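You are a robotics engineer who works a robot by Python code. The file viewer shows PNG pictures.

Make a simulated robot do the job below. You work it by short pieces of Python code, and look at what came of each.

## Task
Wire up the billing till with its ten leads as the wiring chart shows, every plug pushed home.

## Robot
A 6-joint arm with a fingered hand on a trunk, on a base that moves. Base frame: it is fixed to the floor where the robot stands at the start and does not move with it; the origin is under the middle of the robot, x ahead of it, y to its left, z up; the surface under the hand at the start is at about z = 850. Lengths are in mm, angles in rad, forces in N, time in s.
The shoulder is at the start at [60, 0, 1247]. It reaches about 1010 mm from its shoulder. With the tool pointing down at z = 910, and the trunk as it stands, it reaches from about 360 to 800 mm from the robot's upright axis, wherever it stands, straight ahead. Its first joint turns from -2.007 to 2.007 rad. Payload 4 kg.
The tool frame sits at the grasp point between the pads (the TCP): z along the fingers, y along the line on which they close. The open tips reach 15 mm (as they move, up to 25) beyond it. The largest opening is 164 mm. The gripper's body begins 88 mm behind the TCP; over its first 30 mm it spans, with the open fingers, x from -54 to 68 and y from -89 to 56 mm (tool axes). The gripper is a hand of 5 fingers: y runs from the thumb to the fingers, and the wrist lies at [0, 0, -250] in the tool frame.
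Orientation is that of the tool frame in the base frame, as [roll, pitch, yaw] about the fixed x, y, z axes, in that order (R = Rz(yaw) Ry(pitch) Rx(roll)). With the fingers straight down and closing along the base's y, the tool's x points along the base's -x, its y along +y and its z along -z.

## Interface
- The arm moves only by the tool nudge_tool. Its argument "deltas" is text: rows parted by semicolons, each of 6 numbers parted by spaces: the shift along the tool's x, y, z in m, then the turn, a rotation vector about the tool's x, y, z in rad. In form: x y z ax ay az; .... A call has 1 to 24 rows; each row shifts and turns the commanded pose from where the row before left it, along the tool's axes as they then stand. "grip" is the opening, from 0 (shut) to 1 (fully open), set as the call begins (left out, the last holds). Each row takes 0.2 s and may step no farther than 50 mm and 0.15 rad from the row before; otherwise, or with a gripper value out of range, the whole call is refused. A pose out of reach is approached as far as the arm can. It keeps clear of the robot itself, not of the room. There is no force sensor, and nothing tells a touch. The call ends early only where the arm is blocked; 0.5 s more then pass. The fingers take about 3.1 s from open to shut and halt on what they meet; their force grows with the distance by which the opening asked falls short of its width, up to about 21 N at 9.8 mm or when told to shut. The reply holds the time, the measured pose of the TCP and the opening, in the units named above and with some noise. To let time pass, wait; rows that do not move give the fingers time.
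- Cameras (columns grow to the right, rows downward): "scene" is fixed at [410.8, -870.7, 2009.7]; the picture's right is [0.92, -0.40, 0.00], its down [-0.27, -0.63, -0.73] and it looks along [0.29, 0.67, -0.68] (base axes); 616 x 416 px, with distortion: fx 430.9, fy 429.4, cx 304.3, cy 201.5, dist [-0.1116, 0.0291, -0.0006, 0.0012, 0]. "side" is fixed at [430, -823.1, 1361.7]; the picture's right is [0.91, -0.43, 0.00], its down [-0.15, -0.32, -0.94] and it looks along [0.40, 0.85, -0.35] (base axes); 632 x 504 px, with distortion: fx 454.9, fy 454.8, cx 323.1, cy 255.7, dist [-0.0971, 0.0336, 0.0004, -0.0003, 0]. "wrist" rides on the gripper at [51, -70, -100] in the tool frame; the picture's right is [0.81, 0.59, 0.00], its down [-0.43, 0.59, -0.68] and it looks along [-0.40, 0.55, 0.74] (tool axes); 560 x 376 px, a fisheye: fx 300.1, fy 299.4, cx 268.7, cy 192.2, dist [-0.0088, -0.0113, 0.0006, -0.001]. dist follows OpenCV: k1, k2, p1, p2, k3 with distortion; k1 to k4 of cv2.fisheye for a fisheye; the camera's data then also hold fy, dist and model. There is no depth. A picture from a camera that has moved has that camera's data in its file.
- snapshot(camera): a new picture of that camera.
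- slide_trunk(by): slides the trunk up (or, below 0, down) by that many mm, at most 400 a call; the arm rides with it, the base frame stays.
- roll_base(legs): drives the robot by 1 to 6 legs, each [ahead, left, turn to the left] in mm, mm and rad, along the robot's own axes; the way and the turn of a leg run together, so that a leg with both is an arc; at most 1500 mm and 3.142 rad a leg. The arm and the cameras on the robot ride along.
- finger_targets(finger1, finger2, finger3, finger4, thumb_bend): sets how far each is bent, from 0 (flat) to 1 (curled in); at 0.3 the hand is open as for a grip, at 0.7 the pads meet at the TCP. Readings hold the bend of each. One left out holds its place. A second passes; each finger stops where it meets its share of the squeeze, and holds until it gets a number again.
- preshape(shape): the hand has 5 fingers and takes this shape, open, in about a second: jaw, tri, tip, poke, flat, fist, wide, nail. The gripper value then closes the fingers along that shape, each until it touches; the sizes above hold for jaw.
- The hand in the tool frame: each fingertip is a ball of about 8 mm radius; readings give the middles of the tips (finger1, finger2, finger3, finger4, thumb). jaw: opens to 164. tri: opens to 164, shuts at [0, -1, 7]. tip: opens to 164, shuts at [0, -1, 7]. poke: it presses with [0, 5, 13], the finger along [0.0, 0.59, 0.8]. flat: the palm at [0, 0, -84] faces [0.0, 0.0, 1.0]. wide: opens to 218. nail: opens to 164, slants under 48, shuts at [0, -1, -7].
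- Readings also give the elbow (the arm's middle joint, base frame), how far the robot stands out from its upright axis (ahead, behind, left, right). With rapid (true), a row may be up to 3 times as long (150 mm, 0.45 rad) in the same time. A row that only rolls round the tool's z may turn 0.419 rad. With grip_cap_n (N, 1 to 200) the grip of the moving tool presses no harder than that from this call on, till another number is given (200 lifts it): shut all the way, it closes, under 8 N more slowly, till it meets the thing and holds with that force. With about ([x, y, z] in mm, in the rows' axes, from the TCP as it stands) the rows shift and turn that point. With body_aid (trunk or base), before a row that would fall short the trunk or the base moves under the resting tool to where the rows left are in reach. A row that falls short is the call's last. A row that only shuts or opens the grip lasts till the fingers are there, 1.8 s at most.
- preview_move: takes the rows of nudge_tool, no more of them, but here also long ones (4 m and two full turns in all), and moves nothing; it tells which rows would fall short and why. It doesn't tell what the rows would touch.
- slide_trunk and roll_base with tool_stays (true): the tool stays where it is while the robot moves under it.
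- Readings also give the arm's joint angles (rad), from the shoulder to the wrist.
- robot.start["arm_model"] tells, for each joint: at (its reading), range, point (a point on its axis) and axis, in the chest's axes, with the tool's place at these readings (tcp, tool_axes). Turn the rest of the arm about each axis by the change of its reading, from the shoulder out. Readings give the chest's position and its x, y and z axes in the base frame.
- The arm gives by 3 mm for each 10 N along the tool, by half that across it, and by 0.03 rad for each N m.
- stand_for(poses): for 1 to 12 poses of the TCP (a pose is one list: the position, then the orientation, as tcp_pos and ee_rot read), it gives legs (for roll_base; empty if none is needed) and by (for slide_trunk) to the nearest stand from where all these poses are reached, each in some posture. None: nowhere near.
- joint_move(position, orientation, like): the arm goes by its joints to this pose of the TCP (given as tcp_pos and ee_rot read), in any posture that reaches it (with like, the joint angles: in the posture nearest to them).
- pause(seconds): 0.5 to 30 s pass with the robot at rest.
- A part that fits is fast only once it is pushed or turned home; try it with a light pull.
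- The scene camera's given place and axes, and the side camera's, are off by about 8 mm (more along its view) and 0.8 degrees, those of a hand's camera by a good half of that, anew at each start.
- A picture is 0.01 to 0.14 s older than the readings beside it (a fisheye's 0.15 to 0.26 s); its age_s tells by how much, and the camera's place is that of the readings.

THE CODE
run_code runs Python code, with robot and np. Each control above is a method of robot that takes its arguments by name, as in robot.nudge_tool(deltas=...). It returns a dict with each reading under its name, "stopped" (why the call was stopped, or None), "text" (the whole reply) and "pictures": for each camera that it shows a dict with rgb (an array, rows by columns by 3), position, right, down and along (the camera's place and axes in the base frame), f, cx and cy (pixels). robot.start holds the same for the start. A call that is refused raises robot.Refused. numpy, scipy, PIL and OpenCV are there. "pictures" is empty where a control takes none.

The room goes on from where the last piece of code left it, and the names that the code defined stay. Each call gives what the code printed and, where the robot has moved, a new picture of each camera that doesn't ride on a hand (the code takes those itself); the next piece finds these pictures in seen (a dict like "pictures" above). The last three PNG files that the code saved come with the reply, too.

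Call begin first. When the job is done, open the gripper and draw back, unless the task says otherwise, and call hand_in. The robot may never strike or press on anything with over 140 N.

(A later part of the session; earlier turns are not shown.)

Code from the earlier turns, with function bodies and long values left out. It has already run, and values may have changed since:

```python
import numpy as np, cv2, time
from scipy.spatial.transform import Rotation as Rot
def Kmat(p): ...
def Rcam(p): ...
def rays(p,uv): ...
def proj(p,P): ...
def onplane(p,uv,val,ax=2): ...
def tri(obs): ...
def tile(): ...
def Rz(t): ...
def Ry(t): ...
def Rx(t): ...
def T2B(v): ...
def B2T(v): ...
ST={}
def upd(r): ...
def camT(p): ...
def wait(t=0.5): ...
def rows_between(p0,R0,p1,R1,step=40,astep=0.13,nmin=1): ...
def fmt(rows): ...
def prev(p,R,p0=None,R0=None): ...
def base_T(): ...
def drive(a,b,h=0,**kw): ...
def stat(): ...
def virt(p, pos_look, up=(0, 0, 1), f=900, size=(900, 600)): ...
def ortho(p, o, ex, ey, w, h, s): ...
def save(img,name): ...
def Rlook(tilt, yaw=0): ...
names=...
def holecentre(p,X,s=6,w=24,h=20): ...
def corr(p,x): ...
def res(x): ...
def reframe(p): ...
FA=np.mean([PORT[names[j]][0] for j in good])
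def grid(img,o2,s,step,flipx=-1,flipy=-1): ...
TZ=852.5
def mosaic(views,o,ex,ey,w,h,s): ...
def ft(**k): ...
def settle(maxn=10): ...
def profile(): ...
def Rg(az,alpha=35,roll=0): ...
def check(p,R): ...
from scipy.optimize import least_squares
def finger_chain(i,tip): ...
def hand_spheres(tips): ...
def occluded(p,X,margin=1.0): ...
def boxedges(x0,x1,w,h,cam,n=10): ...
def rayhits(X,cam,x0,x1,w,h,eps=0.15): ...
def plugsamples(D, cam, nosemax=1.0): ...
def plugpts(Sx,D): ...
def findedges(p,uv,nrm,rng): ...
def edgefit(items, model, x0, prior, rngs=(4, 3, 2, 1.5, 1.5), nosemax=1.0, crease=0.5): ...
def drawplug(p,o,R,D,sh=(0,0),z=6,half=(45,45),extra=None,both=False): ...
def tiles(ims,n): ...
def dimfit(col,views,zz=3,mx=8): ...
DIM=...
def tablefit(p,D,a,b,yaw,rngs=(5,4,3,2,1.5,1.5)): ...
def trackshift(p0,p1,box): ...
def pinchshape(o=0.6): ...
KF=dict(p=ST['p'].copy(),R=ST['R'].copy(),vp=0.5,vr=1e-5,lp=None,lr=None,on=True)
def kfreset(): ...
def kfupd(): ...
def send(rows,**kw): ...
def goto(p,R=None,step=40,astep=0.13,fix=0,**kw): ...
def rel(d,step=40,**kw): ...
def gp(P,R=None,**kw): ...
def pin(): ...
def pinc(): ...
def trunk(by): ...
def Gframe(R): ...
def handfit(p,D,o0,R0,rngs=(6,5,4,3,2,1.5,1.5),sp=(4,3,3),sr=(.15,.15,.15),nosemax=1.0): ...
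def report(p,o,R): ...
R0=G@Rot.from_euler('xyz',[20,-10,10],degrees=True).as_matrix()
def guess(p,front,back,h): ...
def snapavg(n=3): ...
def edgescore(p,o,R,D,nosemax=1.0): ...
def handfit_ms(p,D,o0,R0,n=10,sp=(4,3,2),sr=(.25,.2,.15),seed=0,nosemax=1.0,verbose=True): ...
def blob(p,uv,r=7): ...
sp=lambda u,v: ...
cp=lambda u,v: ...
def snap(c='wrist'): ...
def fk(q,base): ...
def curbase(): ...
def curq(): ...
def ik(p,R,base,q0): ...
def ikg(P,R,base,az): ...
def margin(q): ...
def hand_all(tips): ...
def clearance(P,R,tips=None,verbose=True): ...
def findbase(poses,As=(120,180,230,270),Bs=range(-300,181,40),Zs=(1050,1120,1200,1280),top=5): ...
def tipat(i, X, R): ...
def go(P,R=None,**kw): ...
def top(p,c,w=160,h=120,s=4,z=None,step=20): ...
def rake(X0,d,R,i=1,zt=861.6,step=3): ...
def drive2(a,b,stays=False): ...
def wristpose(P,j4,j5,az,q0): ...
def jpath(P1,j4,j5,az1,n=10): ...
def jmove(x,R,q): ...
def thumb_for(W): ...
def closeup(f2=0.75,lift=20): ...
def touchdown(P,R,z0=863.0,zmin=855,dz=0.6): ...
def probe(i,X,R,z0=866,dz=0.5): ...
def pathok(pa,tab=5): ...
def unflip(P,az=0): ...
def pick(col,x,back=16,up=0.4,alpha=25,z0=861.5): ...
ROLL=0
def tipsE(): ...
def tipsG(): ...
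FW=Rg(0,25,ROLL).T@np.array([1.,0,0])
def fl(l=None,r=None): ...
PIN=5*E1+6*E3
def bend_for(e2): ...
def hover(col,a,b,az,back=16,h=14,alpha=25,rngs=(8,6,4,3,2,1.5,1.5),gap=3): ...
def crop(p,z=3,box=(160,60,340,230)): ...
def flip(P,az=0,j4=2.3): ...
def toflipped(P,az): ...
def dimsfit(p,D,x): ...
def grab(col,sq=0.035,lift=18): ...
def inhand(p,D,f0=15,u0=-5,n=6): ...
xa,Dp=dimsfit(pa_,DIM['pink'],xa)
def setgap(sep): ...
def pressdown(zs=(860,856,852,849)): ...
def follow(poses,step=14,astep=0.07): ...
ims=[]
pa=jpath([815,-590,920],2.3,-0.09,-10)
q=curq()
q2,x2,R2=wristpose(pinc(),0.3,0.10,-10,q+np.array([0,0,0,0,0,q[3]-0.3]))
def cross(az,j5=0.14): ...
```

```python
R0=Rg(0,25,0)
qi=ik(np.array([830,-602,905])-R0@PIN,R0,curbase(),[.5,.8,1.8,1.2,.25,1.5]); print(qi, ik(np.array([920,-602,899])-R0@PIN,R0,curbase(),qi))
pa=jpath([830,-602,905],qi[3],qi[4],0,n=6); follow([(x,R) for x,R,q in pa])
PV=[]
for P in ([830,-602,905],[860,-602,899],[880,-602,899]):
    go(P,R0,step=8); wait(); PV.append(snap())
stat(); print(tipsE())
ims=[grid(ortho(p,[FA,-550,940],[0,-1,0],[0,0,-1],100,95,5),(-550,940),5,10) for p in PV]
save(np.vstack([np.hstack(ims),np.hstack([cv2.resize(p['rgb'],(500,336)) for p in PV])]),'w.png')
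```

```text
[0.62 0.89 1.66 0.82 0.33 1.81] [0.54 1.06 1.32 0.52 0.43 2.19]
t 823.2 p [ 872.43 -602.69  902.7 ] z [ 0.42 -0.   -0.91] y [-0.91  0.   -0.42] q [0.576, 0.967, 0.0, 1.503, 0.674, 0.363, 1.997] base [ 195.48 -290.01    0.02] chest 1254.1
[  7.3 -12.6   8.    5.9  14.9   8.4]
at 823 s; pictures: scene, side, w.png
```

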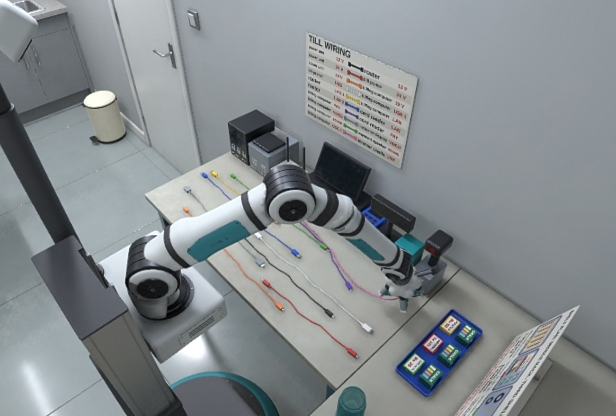

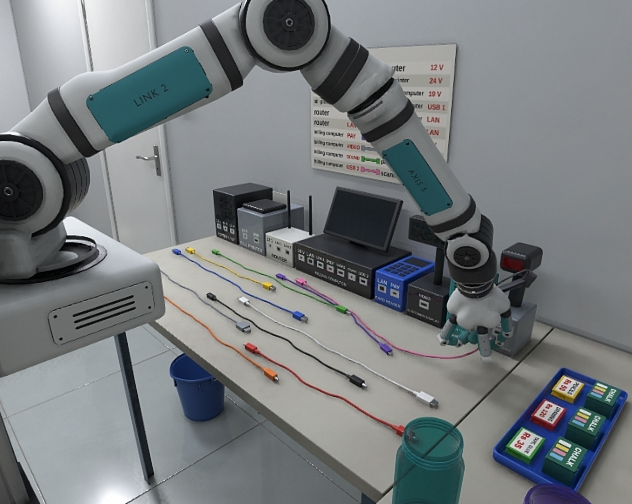

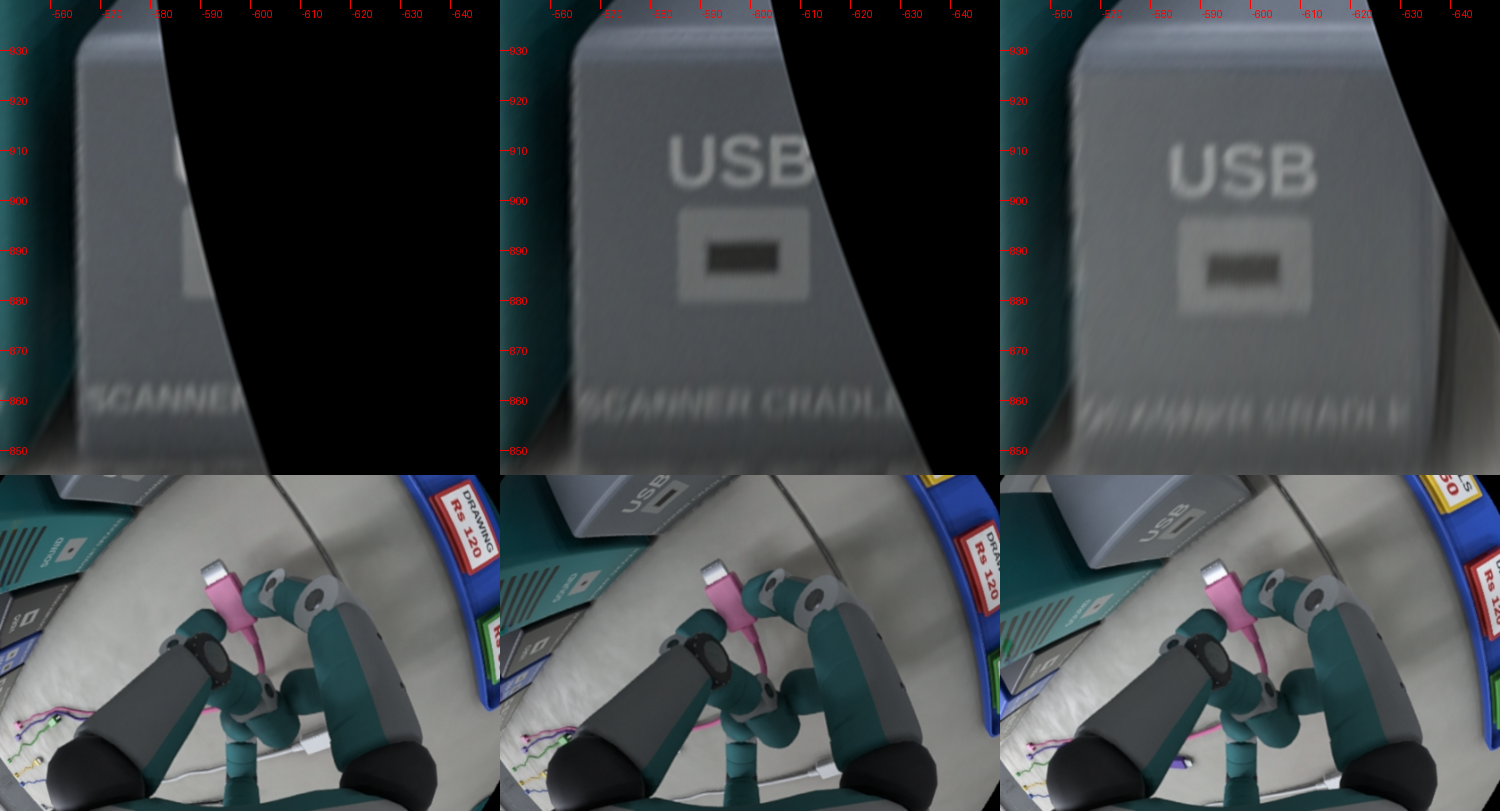

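```python
PB=dict(pu12=401.3,pu24=361.3,pu19=321.3,pr24=247.6,prUSB=187.6,ro12=117.7,roL1=77.7,roL2=37.7,c19=-21.5,cLAN=-59.5,cUSB1=-97.5,cPAY=-135.5,cVID=-173.5,cSND=-211.5,cUSB2=-249.5,crLAN=-307.8,crPAY=-345.8,dVID=-426.5,sSND=-521.4,scUSB=-602.1)
PZ=894.8
HOLE={}
for n in names: HOLE[n]=(13.7,6.2) if 'USB' in n else (13.7,9.7) if ('LAN' in n or 'roL' in n) else (10.3,4.4) if 'PAY' in n else (15.7,6.3) if 'VID' in n else (4.8,None) if 'SND' in n else (6.7,None)
BZ=[25.6,18.2]
def portsamples(n):
    out=[]; c=np.array([FA,PB[n],PZ])
    def rect(w,h,m):
        for s in (-1,1):
            for t in np.linspace(-w/2+m,w/2-m,max(3,int(w/2))): out.append(np.r_[c+[0,t,s*h/2],0,1,0])
            for t in np.linspace(-h/2+m,h/2-m,max(2,int(h/2.5))): out.append(np.r_[c+[0,s*w/2,t],0,0,1])
    rect(*BZ,2.5); w,h=HOLE[n]
    if h: rect(w,h,1.5)
    else:
        for a in np.arange(0,6.28,.52): out.append(np.r_[c+[0,w/2*np.cos(a),w/2*np.sin(a)],0,-np.sin(a),np.cos(a)])
    return np.array(out)
def portfit(p,ns,T0,sig=(3,3,1.5),rngs=(4,3,2,1.5,1.5),skip=None):
    Sx=np.vstack([portsamples(n) for n in ns]); T0=np.array(T0,float); x=np.zeros(4); cen=np.array([FA,PB[ns[0]],PZ])
    def pts(x,Sx): return (Sx[:,:3]-cen)@Rz(x[3]).T+cen+T0+x[:3]
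    X=pts(x,Sx); uv=proj(p,X); k=~occluded(p,X,2)&(uv[:,0]>4)&(uv[:,1]>4)&(uv[:,0]<555)&(uv[:,1]<371)
    if skip is not None: k&=~skip(X)
    Sx=Sx[k]
    for rng in rngs:
        X=pts(x,Sx); uv=proj(p,X); t=proj(p,X+Sx[:,3:]*.5)-uv; t/=np.linalg.norm(t,axis=1)[:,None]; nr=np.stack([-t[:,1],t[:,0]],1)
        off,pk=findedges(p,uv,nr,rng); w=np.clip(pk/6,0,1)*(pk>1.2); tg=uv+off[:,None]*nr
        def res(x):
            r=((proj(p,pts(x,Sx))-tg)*nr).sum(1)*w; s=max(.4,rng/3); r=np.sign(r)*s*np.sqrt(np.log1p((r/s)**2))
            return np.r_[r,x/np.r_[sig,.004]*.8]
        so=least_squares(res,x); x=so.x
    return T0+x[:3],x[3],pts(x,Sx),np.median(np.abs(so.fun[:-4]))
def portinit(p,n,T0,rng=6):
    # coarse search of the bezel on the level of the ports
    best=None; Sx=portsamples(n); findedges(p,np.array([[100.,100]]),np.array([[1.,0]]),1)
    if 'gx' not in p: p['gx']=cv2.Sobel(p['lab'],cv2.CV_32F,1,0); p['gy']=cv2.Sobel(p['lab'],cv2.CV_32F,0,1)
    for da in np.arange(-rng,rng+.1,.4):
        for db in np.arange(-rng,rng+.1,.6):
            X=Sx[:,:3]+T0+[da,db,0]; uv=proj(p,X); t=proj(p,X+Sx[:,3:]*.5)-uv; t/=np.linalg.norm(t,axis=1)[:,None]
            iu=np.clip(np.round(uv[:,0]).astype(int),0,559); iv=np.clip(np.round(uv[:,1]).astype(int),0,375)
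            g=np.linalg.norm(-p['gx'][iv,iu]*t[:,1:]+p['gy'][iv,iu]*t[:,:1],axis=1); sc=np.sqrt(g).mean()
            if best is None or sc>best[0]: best=(sc,da,db)
    return np.array(T0,float)+[best[1],best[2],0]
def drawpts(p,X,c,z=4,half=(70,60),col=(0,255,0),X2=None):
    c=np.round(c).astype(int); M=np.array([[z,0,-(c[0]-half[0]-.5)*z-.5],[0,z,-(c[1]-half[1]-.5)*z-.5]],float)
    im=cv2.warpAffine(p['rgb'],M,(2*half[0]*z,2*half[1]*z),flags=cv2.INTER_CUBIC)
    for XX,cc in ((X,col),(X2,(255,0,0))):
        if XX is not None and len(XX):
            for q in proj(p,XX)*z+M[:,2]: cv2.circle(im,tuple(np.round(q*4).astype(int)),3,cc,-1,cv2.LINE_AA,2)
    return im
ims=[]
for p in PV[1:]:
    T=portinit(p,'scUSB',[0,0,0]); print('init',T)
    for sig in ((3,3,.01),(3,3,5)):
        T2,yw,X,e=portfit(p,['scUSB','sSND'],T,sig); print(T2,yw,e)
    ims.append(drawpts(p,X,(150,80),z=3,half=(110,80)))
    o,R,im2=inhand(p,Dp,f0=19,u0=-4,n=3)
save(np.hstack(ims),'w.png')
```

```text
init [-3.2  1.2  0. ]
[-3.    1.47 -0.  ] 0.0030069411791993983 0.18450426289421135
[-2.9   1.55 -0.18] 0.0031617146173980423 0.18105216082539063
0.44 front centre rel pinch (f,l,u) [18.12  0.92 -3.24] roll,pitch(down+),yaw [-1.47 -2.06 -4.7 ]
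0.43 front centre rel pinch (f,l,u) [18.12  0.93 -3.27] roll,pitch(down+),yaw [-1.57 -2.01 -4.67]
0.40 front centre rel pinch (f,l,u) [18.12  0.97 -3.26] roll,pitch(down+),yaw [-5.56 -1.84 -4.46]
init [-2.8  0.6  0. ]
[-2.93  0.36 -0.  ] 6.6670751745984e-05 0.17726649592247135
[-2.73  0.61 -0.53] 0.0005544681425159799 0.1720596040215188
0.49 front centre rel pinch (f,l,u) [19.63  0.87 -4.72] roll,pitch(down+),yaw [-2.18 -0.21 -3.69]
0.47 front centre rel pinch (f,l,u) [19.59  1.   -4.99] roll,pitch(down+),yaw [-5.14  0.26 -3.68]
0.46 front centre rel pinch (f,l,u) [19.57  1.04 -5.09] roll,pitch(down+),yaw [-5.03  0.57 -3.59]
at 823 s; pictures: w.png
```

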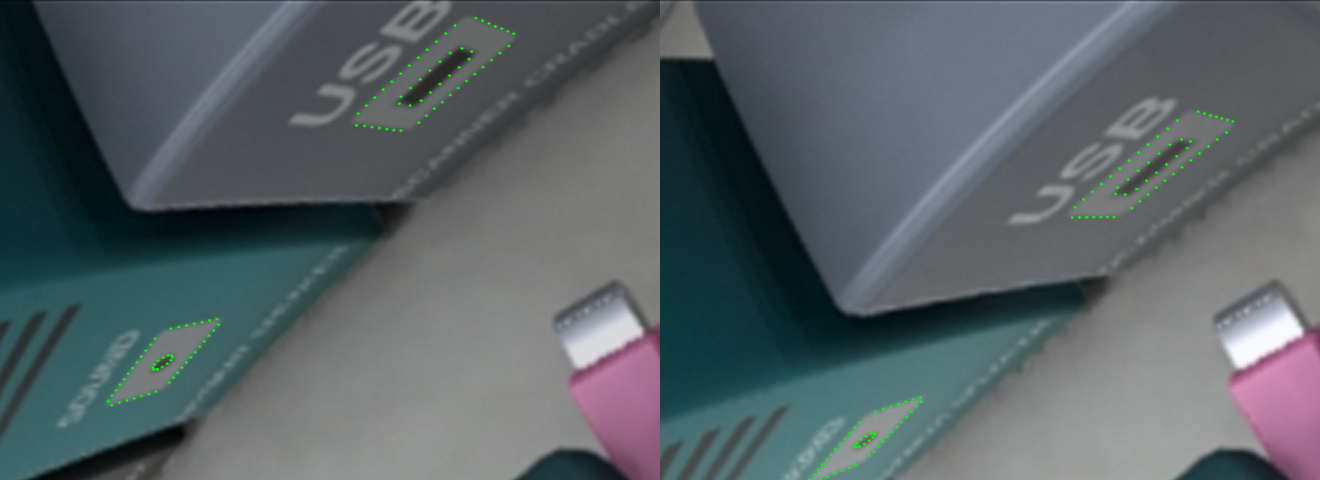

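```python
lib7=r'''
HD={}
def sethand(p,o,R,D,port):
    Rc=Rcam(p); HD.update(oc=(o-p['position'])@Rc,Rc=Rc.T@R,D=D,port=port)
def plugin(p):
    Rc=Rcam(p); return p['position']+Rc@HD['oc'],Rc@HD['Rc']
NB={n:[n]+[m for m in names if m!=n and -45<PB[m]-PB[n]<90] for n in names}
def measure(avg=1,sp=(2,1.5,.7),sr=(.04,.04,.08),nosemax=1.0,fitport=True,rngs=(4,3,2,1.5,1.5),keep=True,verbose=True):
    p=snapavg(avg) if avg>1 else snap(); n=HD['port']; D=HD['D']; o0,R0=plugin(p)
    o,R,so=handfit(p,D,o0,R0,rngs=rngs,sp=sp,sr=sr,nosemax=nosemax)
    moved=(o-o0)@R0
    if keep: sethand(p,o,R,D,n)
    cam=(p['position']-o)@R
    def skip(X):
        Y=(X-o)@R; return rayhits(Y,cam,-D[0],0,D[1],D[2],-1)|rayhits(Y,cam,0,D[3],D[4],D[5],-1)
    T=HD['T']; X=None; e=0
    if fitport:
        T,yw,X,e=portfit(p,NB[n],HD['T'],(1.5,1.5,.3),skip=skip); HD['T']=np.array([.6*HD['T'][0]+.4*T[0],.6*HD['T'][1]+.4*T[1],HD['T'][2]]); T=T
    C_=np.array([FA,PB[n],PZ])+T; N=o+R[:,0]*D[3]; err=N-C_; ang=np.degrees(Rot.from_matrix(R).as_euler('xyz'))
    if verbose: print('nose-port',err,'ray-err %.2f'%(err[1]+.41*err[2]),'rpy',ang.round(1),'moved',moved.round(1),'T',np.round(T,1),'res %.2f'%e)
    Sx=plugsamples(D,cam,nosemax); Y=plugpts(Sx,D)@R.T+o
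    HD.update(p=p,o=o,R=R,err=err,N=N,C=C_,moved=moved,im=drawpts(p,X,proj(p,o)[0],z=4,half=(55,50),X2=Y[~occluded(p,Y)]))
    return err
def square(gain=(1,1,1)):
    rv=-Rot.from_matrix(HD['R']).as_rotvec()*gain; dR=Rot.from_rotvec(rv).as_matrix(); p=HD['p']
    N=HD['N']-p['tcp']; goto(KF['p']+N-dR@N,dR@KF['R'],step=3,astep=0.03); wait()
def approach(gap,off=(0,0),tol=0.45,tries=5,**kw):
    for k in range(tries):
        d=np.array([-gap,off[0],off[1]])-HD['err']
        if k and abs(d[0])<1.2 and abs(d[1]+.41*d[2])<tol and abs(d[2])<2*tol: break
        if clearance(pinc()+d,KF['R'],verbose=False)<1: raise RuntimeError('clear')
        rel(d*(1 if k==0 else .8),step=5); wait(); measure(**kw)
'''
open('lib7.py','w').write(lib7); exec(lib7)
sethand(PV[2],o+Gframe(PV[2]['Rt'])@[0,-.2,.5],R,Dp,'scUSB'); HD['T']=np.array([-2.9,0.9,-0.3])
measure(2); square((.7,1,1)); measure(2)
approach(14,tries=1); ims=[HD['im']]
approach(6); ims.append(HD['im'])
save(np.hstack(ims),'w.png')
```

```text
nose-port [-26.44  -1.11   0.97] ray-err -0.72 rpy [-4.  -1.3 -4.4] moved [0.1 0.  0. ] T [-2.8  0.5 -0.4] res 0.18
nose-port [-26.12  -0.41  -0.29] ray-err -0.53 rpy [-2.2 -1.5 -0.2] moved [ 0.2 -0.1  0.3] T [-3.3  0.6 -0.4] res 0.18
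nose-port [-15.66   0.07   1.19] ray-err 0.56 rpy [-2.1 -1.6  0.6] moved [-0.7 -0.1  0. ] T [-2.2  1.8 -0.3] res 0.10
nose-port [-5.35 -0.58 -1.31] ray-err -1.12 rpy [-2.2 -1.6  1.4] moved [ 1.1 -0.7 -0.1] T [-3.2  0.9 -0.3] res 0.15
nose-port [-3.59 -0.75 -0.01] ray-err -0.75 rpy [-2.1 -1.6  0.9] moved [ 1.2 -0.3 -0. ] T [-2.2  1.3 -0.3] res 0.06
nose-port [-5.83 -0.42 -0.21] ray-err -0.50 rpy [-2.3 -1.6  0.1] moved [-0.5 -0.4 -0. ] T [-2.3  0.7 -0.3] res 0.05
nose-port [-6.11 -0.   -0.  ] ray-err -0.01 rpy [-2.4 -1.5 -0.6] moved [ 0.3 -0.1 -0. ] T [-3.   1.1 -0.3] res 0.11
at 832 s; pictures: scene, side, w.png
```

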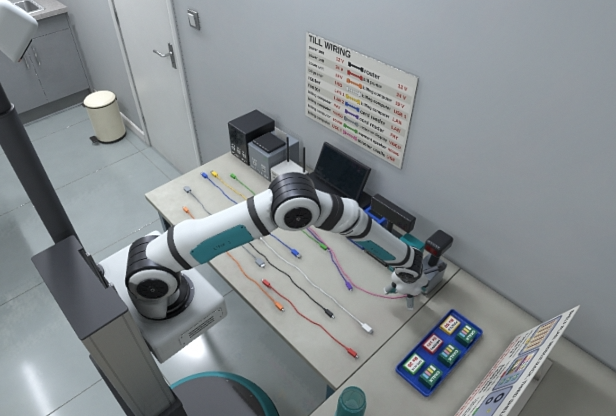

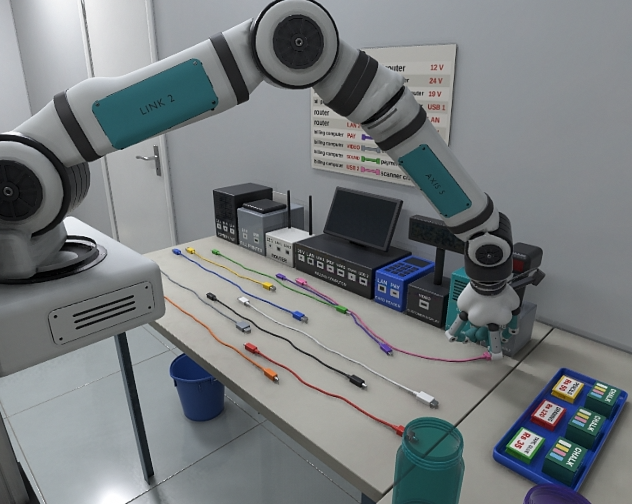

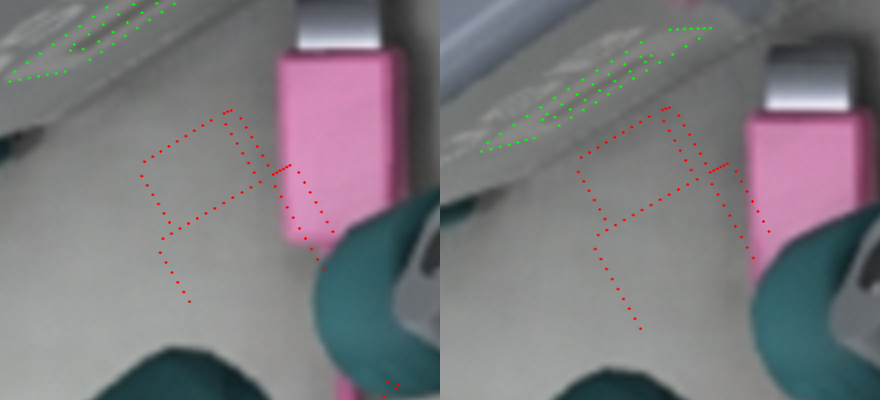

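```python
print(tipsE())
rel([-25,-15,5]); wait(); p=snap()
save(np.hstack([top(p,(890,-600),140,110,s=4),cv2.resize(p['rgb'],(655,440))]),'w.png')
save(np.hstack([crop(q,3) for q in PV]),'w2.png')
```

```text
[  4.1 -12.7   7.4   4.2  14.3   6.9]
at 833 s; pictures: scene, side, w.png, w2.png
```

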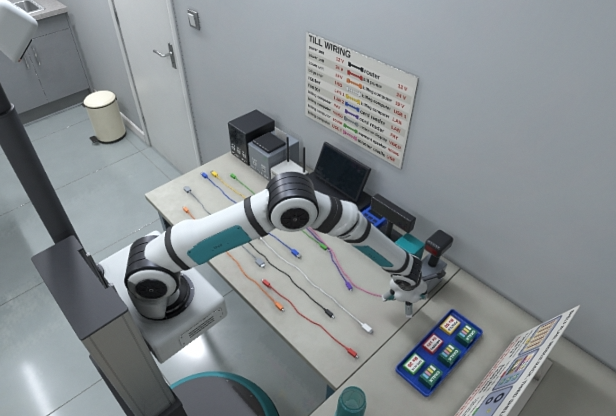

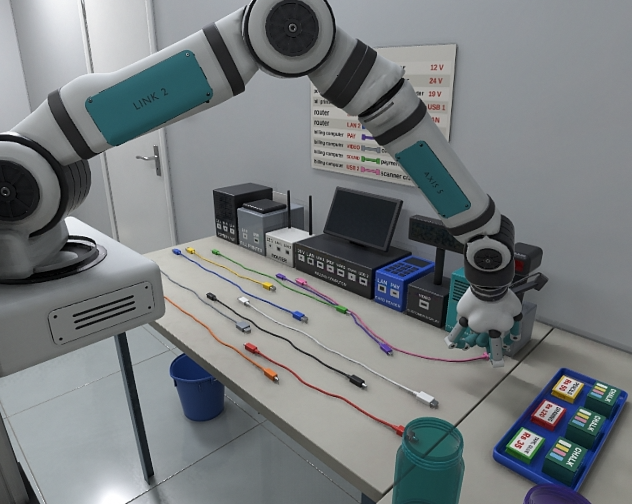

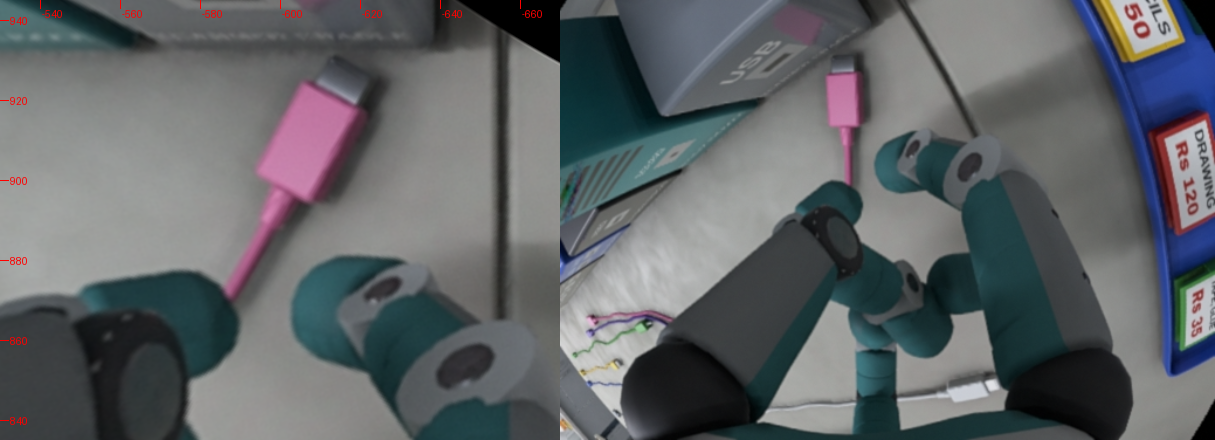

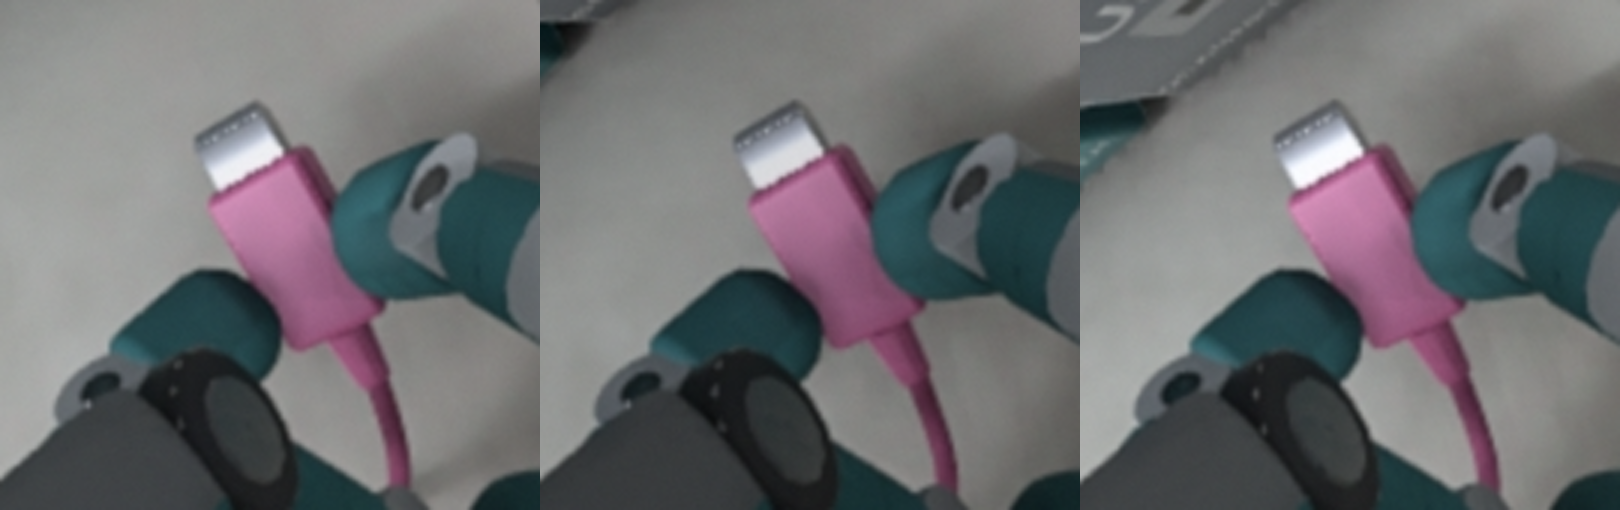

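```python
def thumbcalm(n=6):
    p0=snap(); out=[]
    for i in range(n):
        wait(); p=snap(); out.append(np.r_[ST['r']['fingertips'][4],trackshift(p0,p,(205,175,265,225))])
    print(np.array(out))
thumbcalm()
ft(thumb_bend=0.9); wait(); ft(thumb_bend=0.98); wait(); thumbcalm()
```

```text
[[ -0.5   28.1  -39.3    0.25   0.08]
 [ -0.4   28.   -40.4   -0.16  -0.14]
 [ -0.1   28.6  -39.7    0.3    0.11]
 [ -0.1   28.6  -39.7   -0.31  -0.26]
 [ -0.1   28.6  -39.7    0.23   0.14]
 [ -0.1   28.6  -39.7   -0.36  -0.29]]
[[ -0.2   27.1  -37.3    0.46  -0.23]
 [ -0.4   27.5  -36.3   -0.05  -0.06]
 [ -0.6   26.4  -36.9    0.34  -0.01]
 [ -0.3   27.6  -35.7    0.17  -0.18]
 [  0.    26.4  -37.     0.24   0.09]
 [  0.    26.4  -37.     0.49  -0.3 ]]
at 843 s; pictures: scene, side
```

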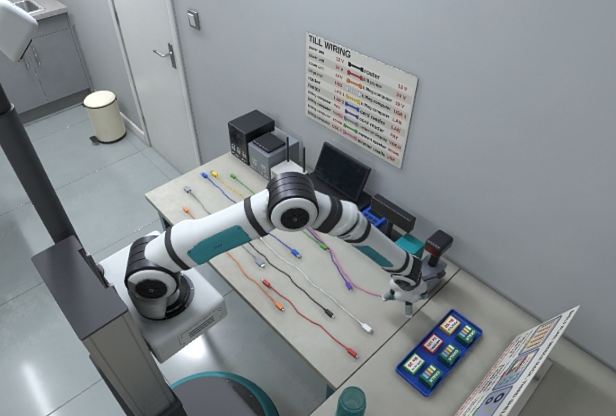

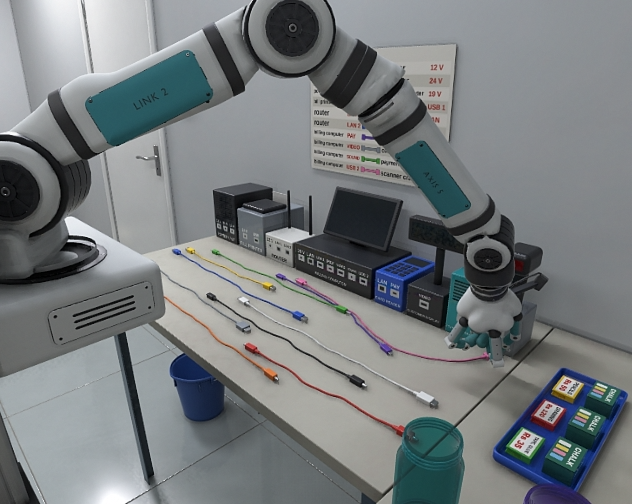

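```python
ft(thumb_bend=1.0)
def hover(col,a,b,az,back=15,h=16,alpha=25,rngs=(8,6,4,3,2,1.5,1.5),azh=None,sep=None):
    D=DIM[col]; azh=az if azh is None else azh; R=Rg(azh,alpha,ROLL); G=Rz(np.radians(az)); P=np.array([a,b,860.])+G@[-back-8,1,h]
    if clearance(P,R)<3: raise RuntimeError('clear')
    go(P,R,fix=1); setgap(D[1]+11.5 if sep is None else sep); p=snap(); x,im=tablefit(p,D,a,b,np.radians(az),rngs=rngs)
    print('plug',x[:2],np.degrees(x[2]),'score %.2f'%edgescore(p,np.r_[x[:2],TZ+D[2]/2],Rz(x[2]),D)); return p,x,im
DIM['pink']=[26.8,15.9,7.6,8.6,11.9,4.5,0]; DIM['white']=list(DIM['pink'])
rel([0,0,5])
p,x,im=hover('pink',921.5,-613.5,-28,azh=-22,sep=27)
save(np.hstack([im,crop(p,2,(130,20,400,245))]),'w.png'); stat()
clearance([908,-606,859],Rg(-22,25,0))
```

```text
clear [(16.9, 'spk', 'f4'), (18.0, 'sc', 'f4'), (37.9, 'schead', 'cam')] table f1,f2,f3,f4,th,cam [ 14.3  21.5  21.2  13.9  37.3 137.2]
gap 0.672 [  4.2 -14.1   6.9   4.8  12.7   6.9]
plug [ 921.6  -611.25] -29.077524438623595 score 0.43
t 848.8 p [ 895.75 -599.93  879.5 ] z [ 0.39 -0.16 -0.91] y [-0.84  0.34 -0.42] q [0.489, 1.031, 0.0, 1.449, 0.141, 0.229, 2.932] base [ 195.48 -290.01    0.02] chest 1254.2
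clear [(9.7, 'spk', 'f4'), (10.3, 'sc', 'f4'), (38.4, 'schead', 'cam')] table f1,f2,f3,f4,th,cam [ -2.4   4.5   4.2  -2.7  20.6 120.2]
at 849 s; pictures: scene, side, w.png
```

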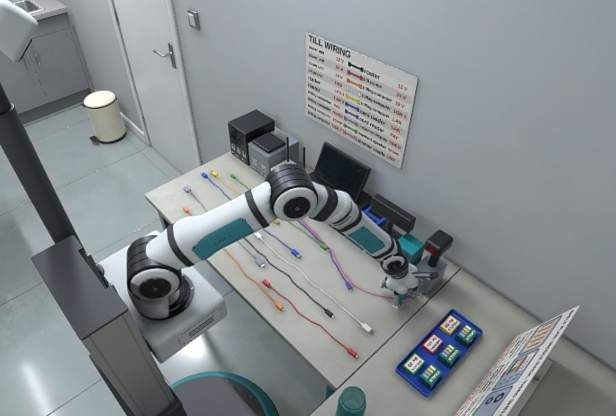

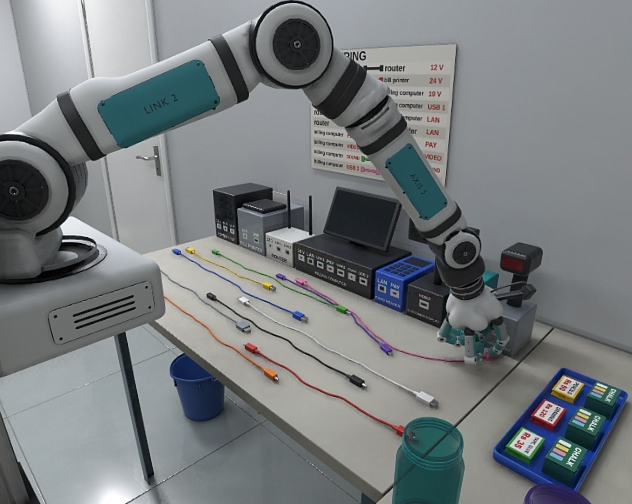

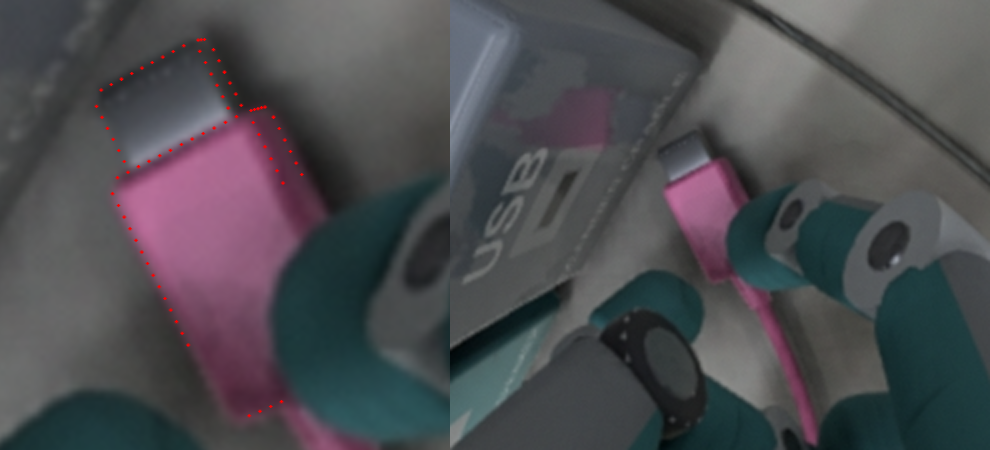

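```python
def wedge(col,x,back=14,azh=None,zlow=853,alpha=25):
    D=DIM[col]; R=Rg(np.degrees(x[2]) if azh is None else azh,alpha,0); Gh=Rz(np.radians(np.degrees(x[2]) if azh is None else azh))
    def target(x): return np.array([x[0],x[1],0])+Rz(x[2])@[-back,0,0]-Gh@np.r_[tipsG()[:,:2].mean(0),0]
    P=target(x); assert clearance(P+[0,0,859],R,verbose=False)>3
    z1=TZ+D[2]+8.5
    gp(P+[0,0,z1+5],R,step=8); gp(P+[0,0,z1],R); wait(); p=snap(); x2,im=tablefit(p,D,*x,rngs=(4,3,2,1.5,1.5))
    d=target(x2)-(p['tcp']+p['Rt']@PIN); d[2]=0; print('corr',d@Gh)
    if np.linalg.norm(d)>3: d*=3/np.linalg.norm(d)
    rel(d*.8); KF['on']=False
    dz=pinc()[2]-zlow; f=Gh[:,0]
    rows=rows_between(KF['p'],KF['R'],KF['p']+[0,0,-(pinc()[2]-862)],KF['R'],2.5)+rows_between(KF['p'],KF['R'],KF['p']+(862-zlow)*(np.array([0,0,-1])+.21*f),KF['R'],2)
    send(rows); print('pressed',pin()[2].round(1),tipsE())
    rel((863-zlow)*(np.array([0,0,1])-.21*f),step=3); KF['on']=True
    return x2
def held(thr=0.22):
    sc=edgescore(HD['p'],HD['o'],HD['R'],HD['D']); HD['score']=sc
    if sc<thr: raise RuntimeError('plug not seen in the hand: %.2f'%sc)
def acquire(col,port,f0=15,u0=-4.5,yaw=0,n=2):
    p=snap(); G=Gframe(p['Rt']); c=p['tcp']+p['Rt']@PIN
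    o,R=handfit_ms(p,DIM[col],c+G@[f0,0,u0],G@Rz(np.radians(yaw)),n=n,sp=(4,3,1.2),sr=(.07,.07,.12)); sethand(p,o,R,DIM[col],port)
    HD.update(p=p,o=o,R=R,im=drawplug(p,o,R,DIM[col],z=4,half=(55,50))); held()
def approach(gap,off=(0,0),tol=0.5,tries=4,**kw):
    for k in range(tries):
        d=np.array([-gap,off[0],off[1]])-HD['err']
        if abs(d[0])<1.6 and abs(d[1]+.41*d[2])<tol and abs(d[2])<2*tol: break
        if clearance(pinc()+d,KF['R'],verbose=False)<1: raise RuntimeError('clear')
        rel(d*(1 if k==0 else .8),step=8); wait(); measure(**kw); held()
def squareto(gap,gain=(.7,.7,1)):
    rv=-Rot.from_matrix(HD['R']).as_rotvec()*gain; dR=Rot.from_rotvec(rv).as_matrix(); p=HD['p']
    N=HD['N']-p['tcp']; goto(KF['p']+N-dR@N+np.array([-gap,0,0])-HD['err'],dR@KF['R'],step=8,astep=0.05); wait(); measure(); held()
t0=ST['r']['time']; ims=[]
try:
    x2=wedge('pink',x,back=14,azh=-22); t1=ST['r']['time']
    R0=Rg(3,25,0); follow([(np.array([903,-603,872])-KF['R']@PIN,KF['R']),(np.array([893,-601,899])-R0@PIN,R0)],step=10,astep=0.1); wait()
    acquire('pink','scUSB',yaw=-3); ims.append(HD['im']); measure(); squareto(6); ims.append(HD['im']); approach(4); ims.append(HD['im'])
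finally:
    print('held for',ST['r']['time']-t1,tipsE(),HD.get('score')); save(np.hstack(ims+[HD['im']]),'w.png')
```

```text
corr [0.57 0.28 0.  ]
pressed 860.6 [  4.7 -14.2   7.4   6.2  15.5   7.2]
0.04 front centre rel pinch (f,l,u) [16.64 -2.18 -4.64] roll,pitch(down+),yaw [  1.8   -0.84 -16.41]
0.03 front centre rel pinch (f,l,u) [14.17  0.41 -4.64] roll,pitch(down+),yaw [  2.54  -1.74 -14.9 ]
held for 2.5 [  4.1 -13.9   7.3   3.8  13.1   7.8] 0.08640586563367407
Traceback (most recent call last):
  File "code83", line 36, in <module>
    acquire('pink','scUSB',yaw=-3); ims.append(HD['im']); measure(); squareto(6); ims.append(HD['im']); approach(4); ims.append(HD['im'])
    ~~~~~~~^^^^^^^^^^^^^^^^^^^^^^^
  File "code83", line 22, in acquire
    HD.update(p=p,o=o,R=R,im=drawplug(p,o,R,DIM[col],z=4,half=(55,50))); held()
                                                                         ~~~~^^
  File "code83", line 18, in held
    if sc<thr: raise RuntimeError('plug not seen in the hand: %.2f'%sc)
               ^^^^^^^^^^^^^^^^^^^^^^^^^^^^^^^^^^^^^^^^^^^^^^^^^^^^^^^^
RuntimeError: plug not seen in the hand: 0.09
at 857 s; pictures: scene, side, w.png
```

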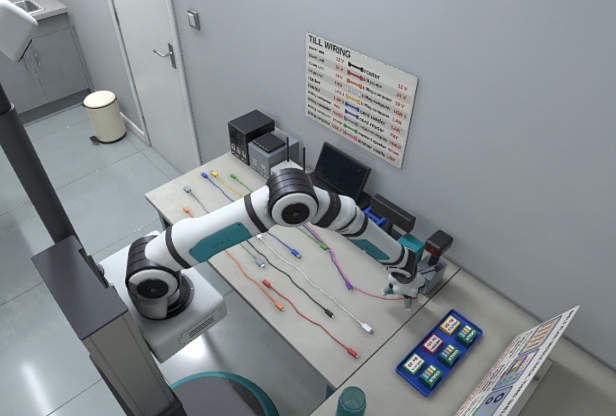

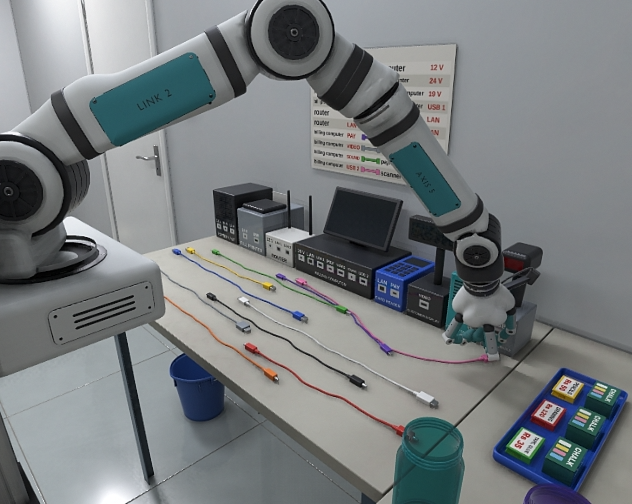

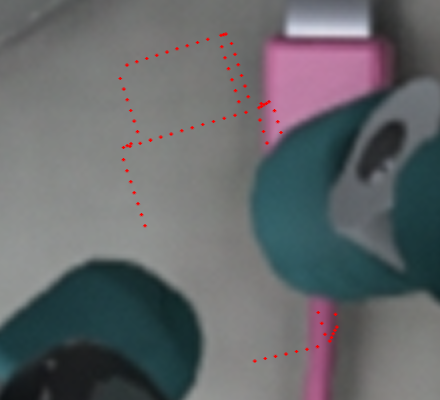

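```python
def tablemap(views,a0=950,b0=450,w=1110,h=440,s=1.4,z=None):
    z=TZ+5 if z is None else z
    u,v=np.meshgrid(np.arange(int(w*s))/s,np.arange(int(h*s))/s)
    P=np.stack([a0-v,b0-u,np.full(u.shape,z)],2); best=np.full(u.shape,1e9); out=np.zeros(u.shape+(3,),np.uint8)
    for p in views:
        m=proj(p,P.reshape(-1,3)).reshape(u.shape+(2,)).astype(np.float32); H_,W_=p['rgb'].shape[:2]
        im=cv2.remap(p['rgb'],m[...,0],m[...,1],cv2.INTER_CUBIC)
        bad=np.zeros((H_,W_),np.uint8)
        if p['model']=='fisheye':
            gy,gx=np.mgrid[0:H_:4,0:W_:4]; d=rays(p,np.c_[gx.ravel(),gy.ravel()]); oc=occluded(p,p['position']+d*400,2).reshape(gx.shape)
            bad=cv2.resize(oc.astype(np.uint8),(W_,H_),interpolation=cv2.INTER_NEAREST); bad[340:]=1; bad[np.hypot(*(np.mgrid[0:H_,0:W_]-np.array([192,269])[:,None,None]))>315]=1
        b=cv2.remap(bad,m[...,0],m[...,1],cv2.INTER_NEAREST,borderValue=1)
        d=P-p['position']; r=np.linalg.norm(d,axis=2); sc=r*r/np.abs(d[...,2])/p['f']+1e4*b+1e4*((d@p['along'])<0)
        k=sc<best; out[k]=im[k]; best[k]=sc[k]
    return grid(out,(b0,a0),s,50)
def survey(pts,az=20,z=985):
    vs=[]
    for a,b in pts:
        go([a,b,z],Rg(az,12,0)); wait(); vs.append(snap())
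    return vs
go([850,-590,940],Rg(5,25,0)); fl(0.5,0.5)
vs=survey([(800,-560),(790,-420),(790,-290),(790,-160),(790,-40)],az=35)
save(tablemap(vs+[snap('scene')],b0=150,w=820,h=330,s=1.9),'w.png')
```

```text
at 868 s; pictures: scene, side, w.png
```

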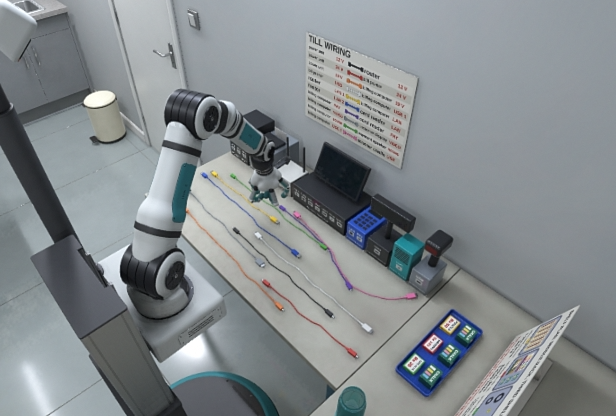

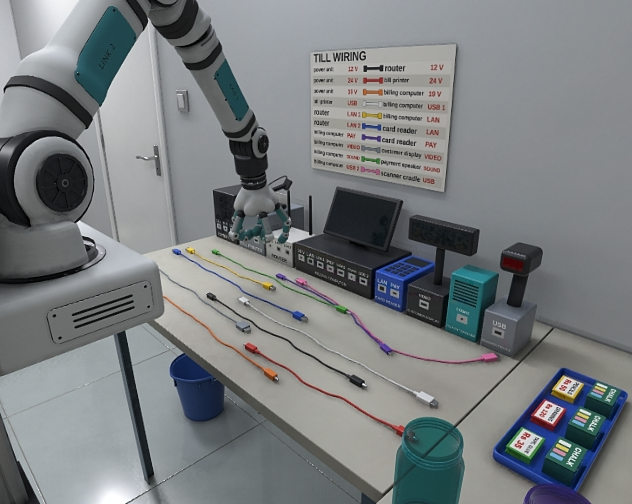

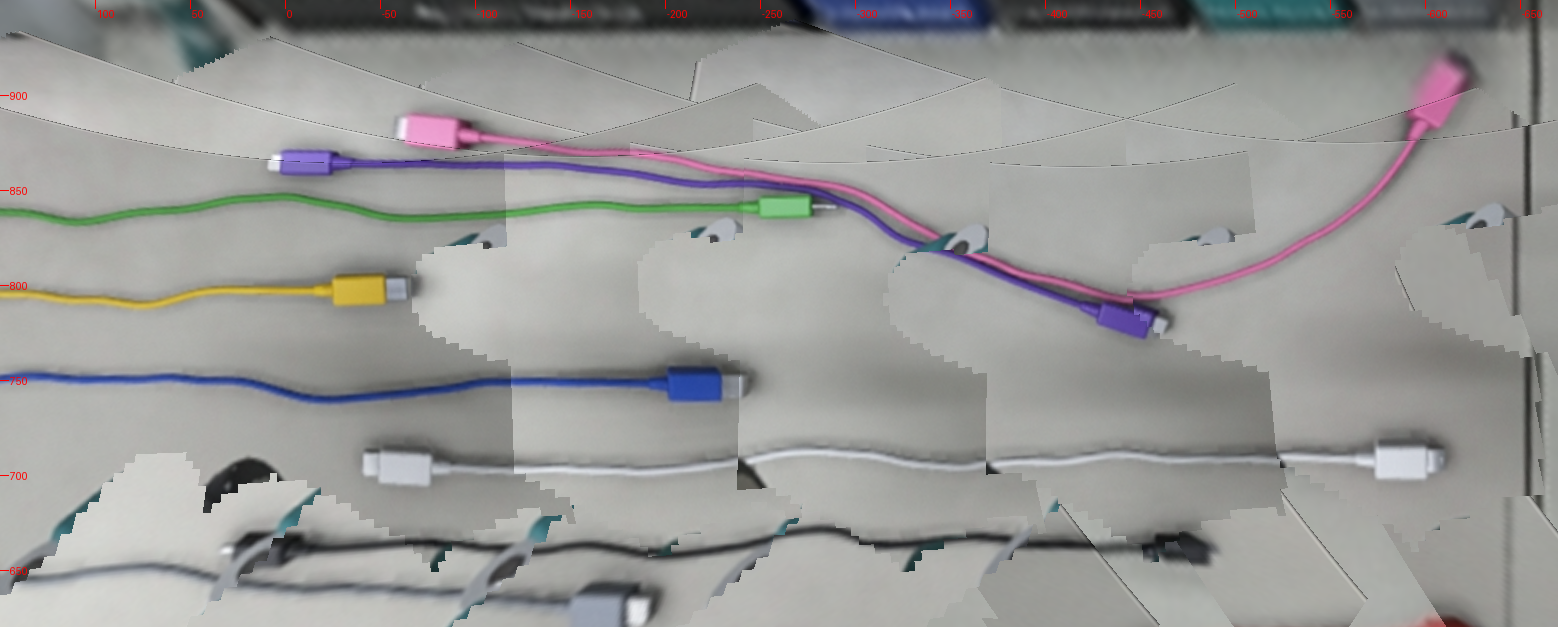

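```python
go([800,-400,980],Rg(10,20,0)); go([860,-585,920],Rg(-15,25,0)); stat()
p,x,im=hover('pink',918,-613,-30,azh=-22,sep=25)
save(np.hstack([im,crop(p,2,(130,20,400,245))]),'w.png'); stat()
```

```text
t 873.0 p [ 850.22 -583.81  924.5 ] z [ 0.41 -0.11 -0.91] y [-0.87  0.24 -0.42] q [0.524, 0.85, 0.0, 1.674, 0.485, 0.215, 2.454] base [ 195.48 -290.01    0.02] chest 1253.4
clear [(4.3, 'spk', 'f4'), (5.3, 'sc', 'f4'), (39.6, 'scpole', 'f4')] table f1,f2,f3,f4,th,cam [ 19.1  21.5  21.2  18.3  37.2 137.2]
gap 0.685 [  3.1 -11.6   6.6   3.9  11.6   6.3]
plug [ 919.12 -617.35] -32.491426508934474 score 0.14
t 878.9 p [ 892.72 -597.39  878.9 ] z [ 0.39 -0.16 -0.91] y [-0.84  0.34 -0.42] q [0.489, 1.026, 0.0, 1.464, 0.154, 0.215, 2.918] base [ 195.48 -290.01    0.02] chest 1253.4
at 879 s; pictures: scene, side, w.png
```

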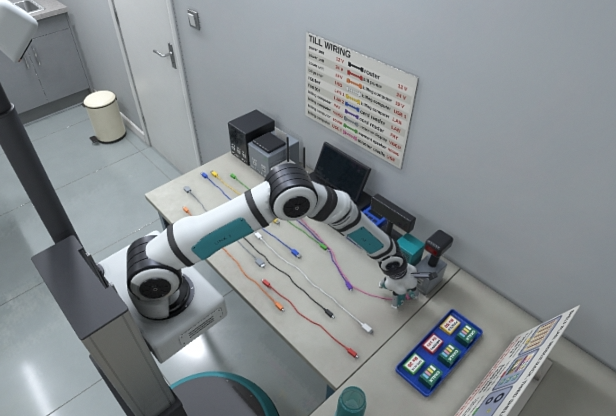

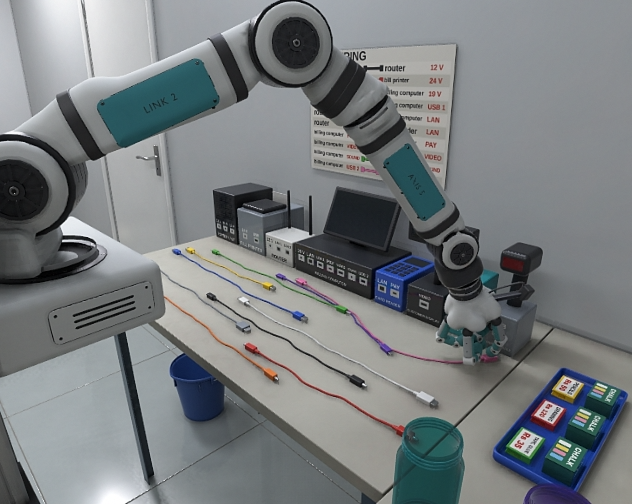

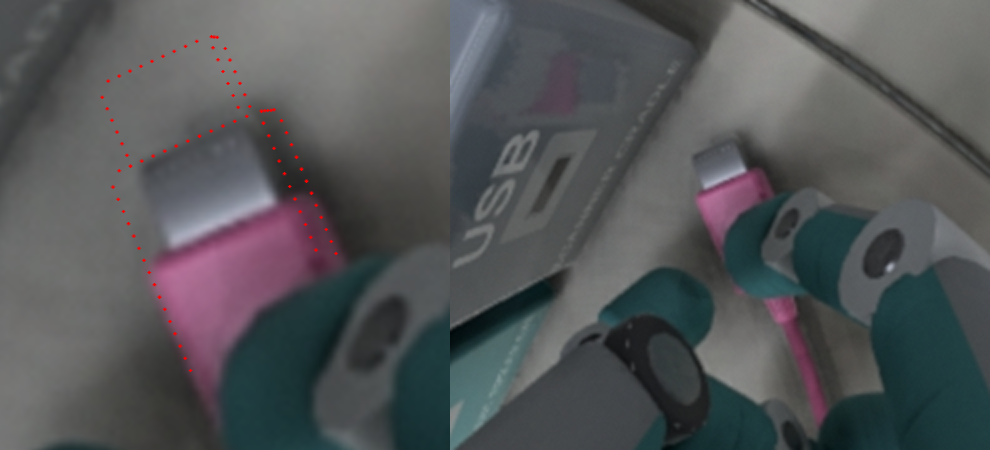

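```python
def tablefit_ms(p,D,a,b,yaw,rad=9,dyaw=.2,z=None):
    z=TZ+D[2]/2 if z is None else z
    findedges(p,np.array([[100.,100]]),np.array([[1.,0]]),1)
    if 'gx' not in p: p['gx']=cv2.Sobel(p['lab'],cv2.CV_32F,1,0); p['gy']=cv2.Sobel(p['lab'],cv2.CV_32F,0,1)
    c=[]; offs=np.array([[i,j,0] for i in np.arange(-rad,rad+.1,.8) for j in np.arange(-rad,rad+.1,.8)])
    for dy in np.arange(-dyaw,dyaw+.01,.05):
        o=np.array([a,b,z]); R=Rz(yaw+dy); Sx=plugsamples(D,(p['position']-o)@R); X=plugpts(Sx,D)@R.T+o
        t=proj(p,X+Sx[:,4:7]@R.T*.5)-proj(p,X); t/=np.linalg.norm(t,axis=1)[:,None]+1e-9
        uv=proj(p,(X[None]+offs[:,None]).reshape(-1,3)).reshape(len(offs),-1,2)
        iu=np.clip(np.round(uv[...,0]).astype(int),0,559); iv=np.clip(np.round(uv[...,1]).astype(int),0,375)
        if 'oc' not in p:
            gy,gx=np.mgrid[0:376:3,0:560:3]; d=rays(p,np.c_[gx.ravel(),gy.ravel()]); p['oc']=cv2.resize(occluded(p,p['position']+d*400,1).reshape(gx.shape).astype(np.uint8),(560,376),interpolation=cv2.INTER_NEAREST)
        vis=1-p['oc'][iv,iu]; gx,gy=p['gx'][iv,iu],p['gy'][iv,iu]
        gn=np.linalg.norm(-gx*t[:,1:]+gy*t[:,:1],axis=2); gt=np.linalg.norm(gx*t[:,:1]+gy*t[:,1:],axis=2)
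        sc=(np.sqrt(np.clip(gn-gt,0,120))*vis).sum(1)/(vis.sum(1)+15)
        for k in np.argsort(-sc)[:2]: c.append((sc[k],a+offs[k,0],b+offs[k,1],yaw+dy))
    c.sort(reverse=True); out=[]
    for s_,*x0 in c[:4]:
        x,im=tablefit(p,D,*x0,rngs=(3,2,1.5,1.5)); out.append((edgescore(p,np.r_[x[:2],TZ+D[2]/2],Rz(x[2]),D),x,im))
    out.sort(key=lambda t:-t[0]); return out[0][1],out[0][2],out[0][0]
def setgap(sep):
    v=float(np.interp(sep,[16.6,19.2,24.3,27,31,35.5,40],[.70,.69,.68,.671,.66,.65,.64])); fl(0.63,0.63); fl(v,v); wait(); print('gap',round(v,3),tipsE()); return v
def hover(col,a,b,az,h=16,alpha=25,azh=None,sep=None,rad=9):
    D=DIM[col]; azh=az if azh is None else azh; R=Rg(azh,alpha,ROLL); G=Rz(np.radians(az)); P=np.array([a,b,860.])+G@[-27,-5,h]
    setgap(D[1]+9 if sep is None else sep)
    if clearance(P,R,verbose=False)<3: raise RuntimeError('clear')
    go(P,R,fix=1); wait(); p=snap(); x,im,sc=tablefit_ms(p,D,a,b,np.radians(az),rad)
    print('plug',x[:2],np.degrees(x[2]),'score %.2f'%sc); return p,x,im
p,x,im=hover('pink',912,-612,-32,azh=-22,sep=25)
save(np.hstack([im,crop(p,2,(130,20,400,245))]),'w.png')
```

```text
gap 0.678 [  3.7 -13.6   7.1   4.1  13.8   7.5]
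plug [ 911.21 -611.76] -32.198869300130774 score 0.42
at 883 s; pictures: scene, side, w.png
```

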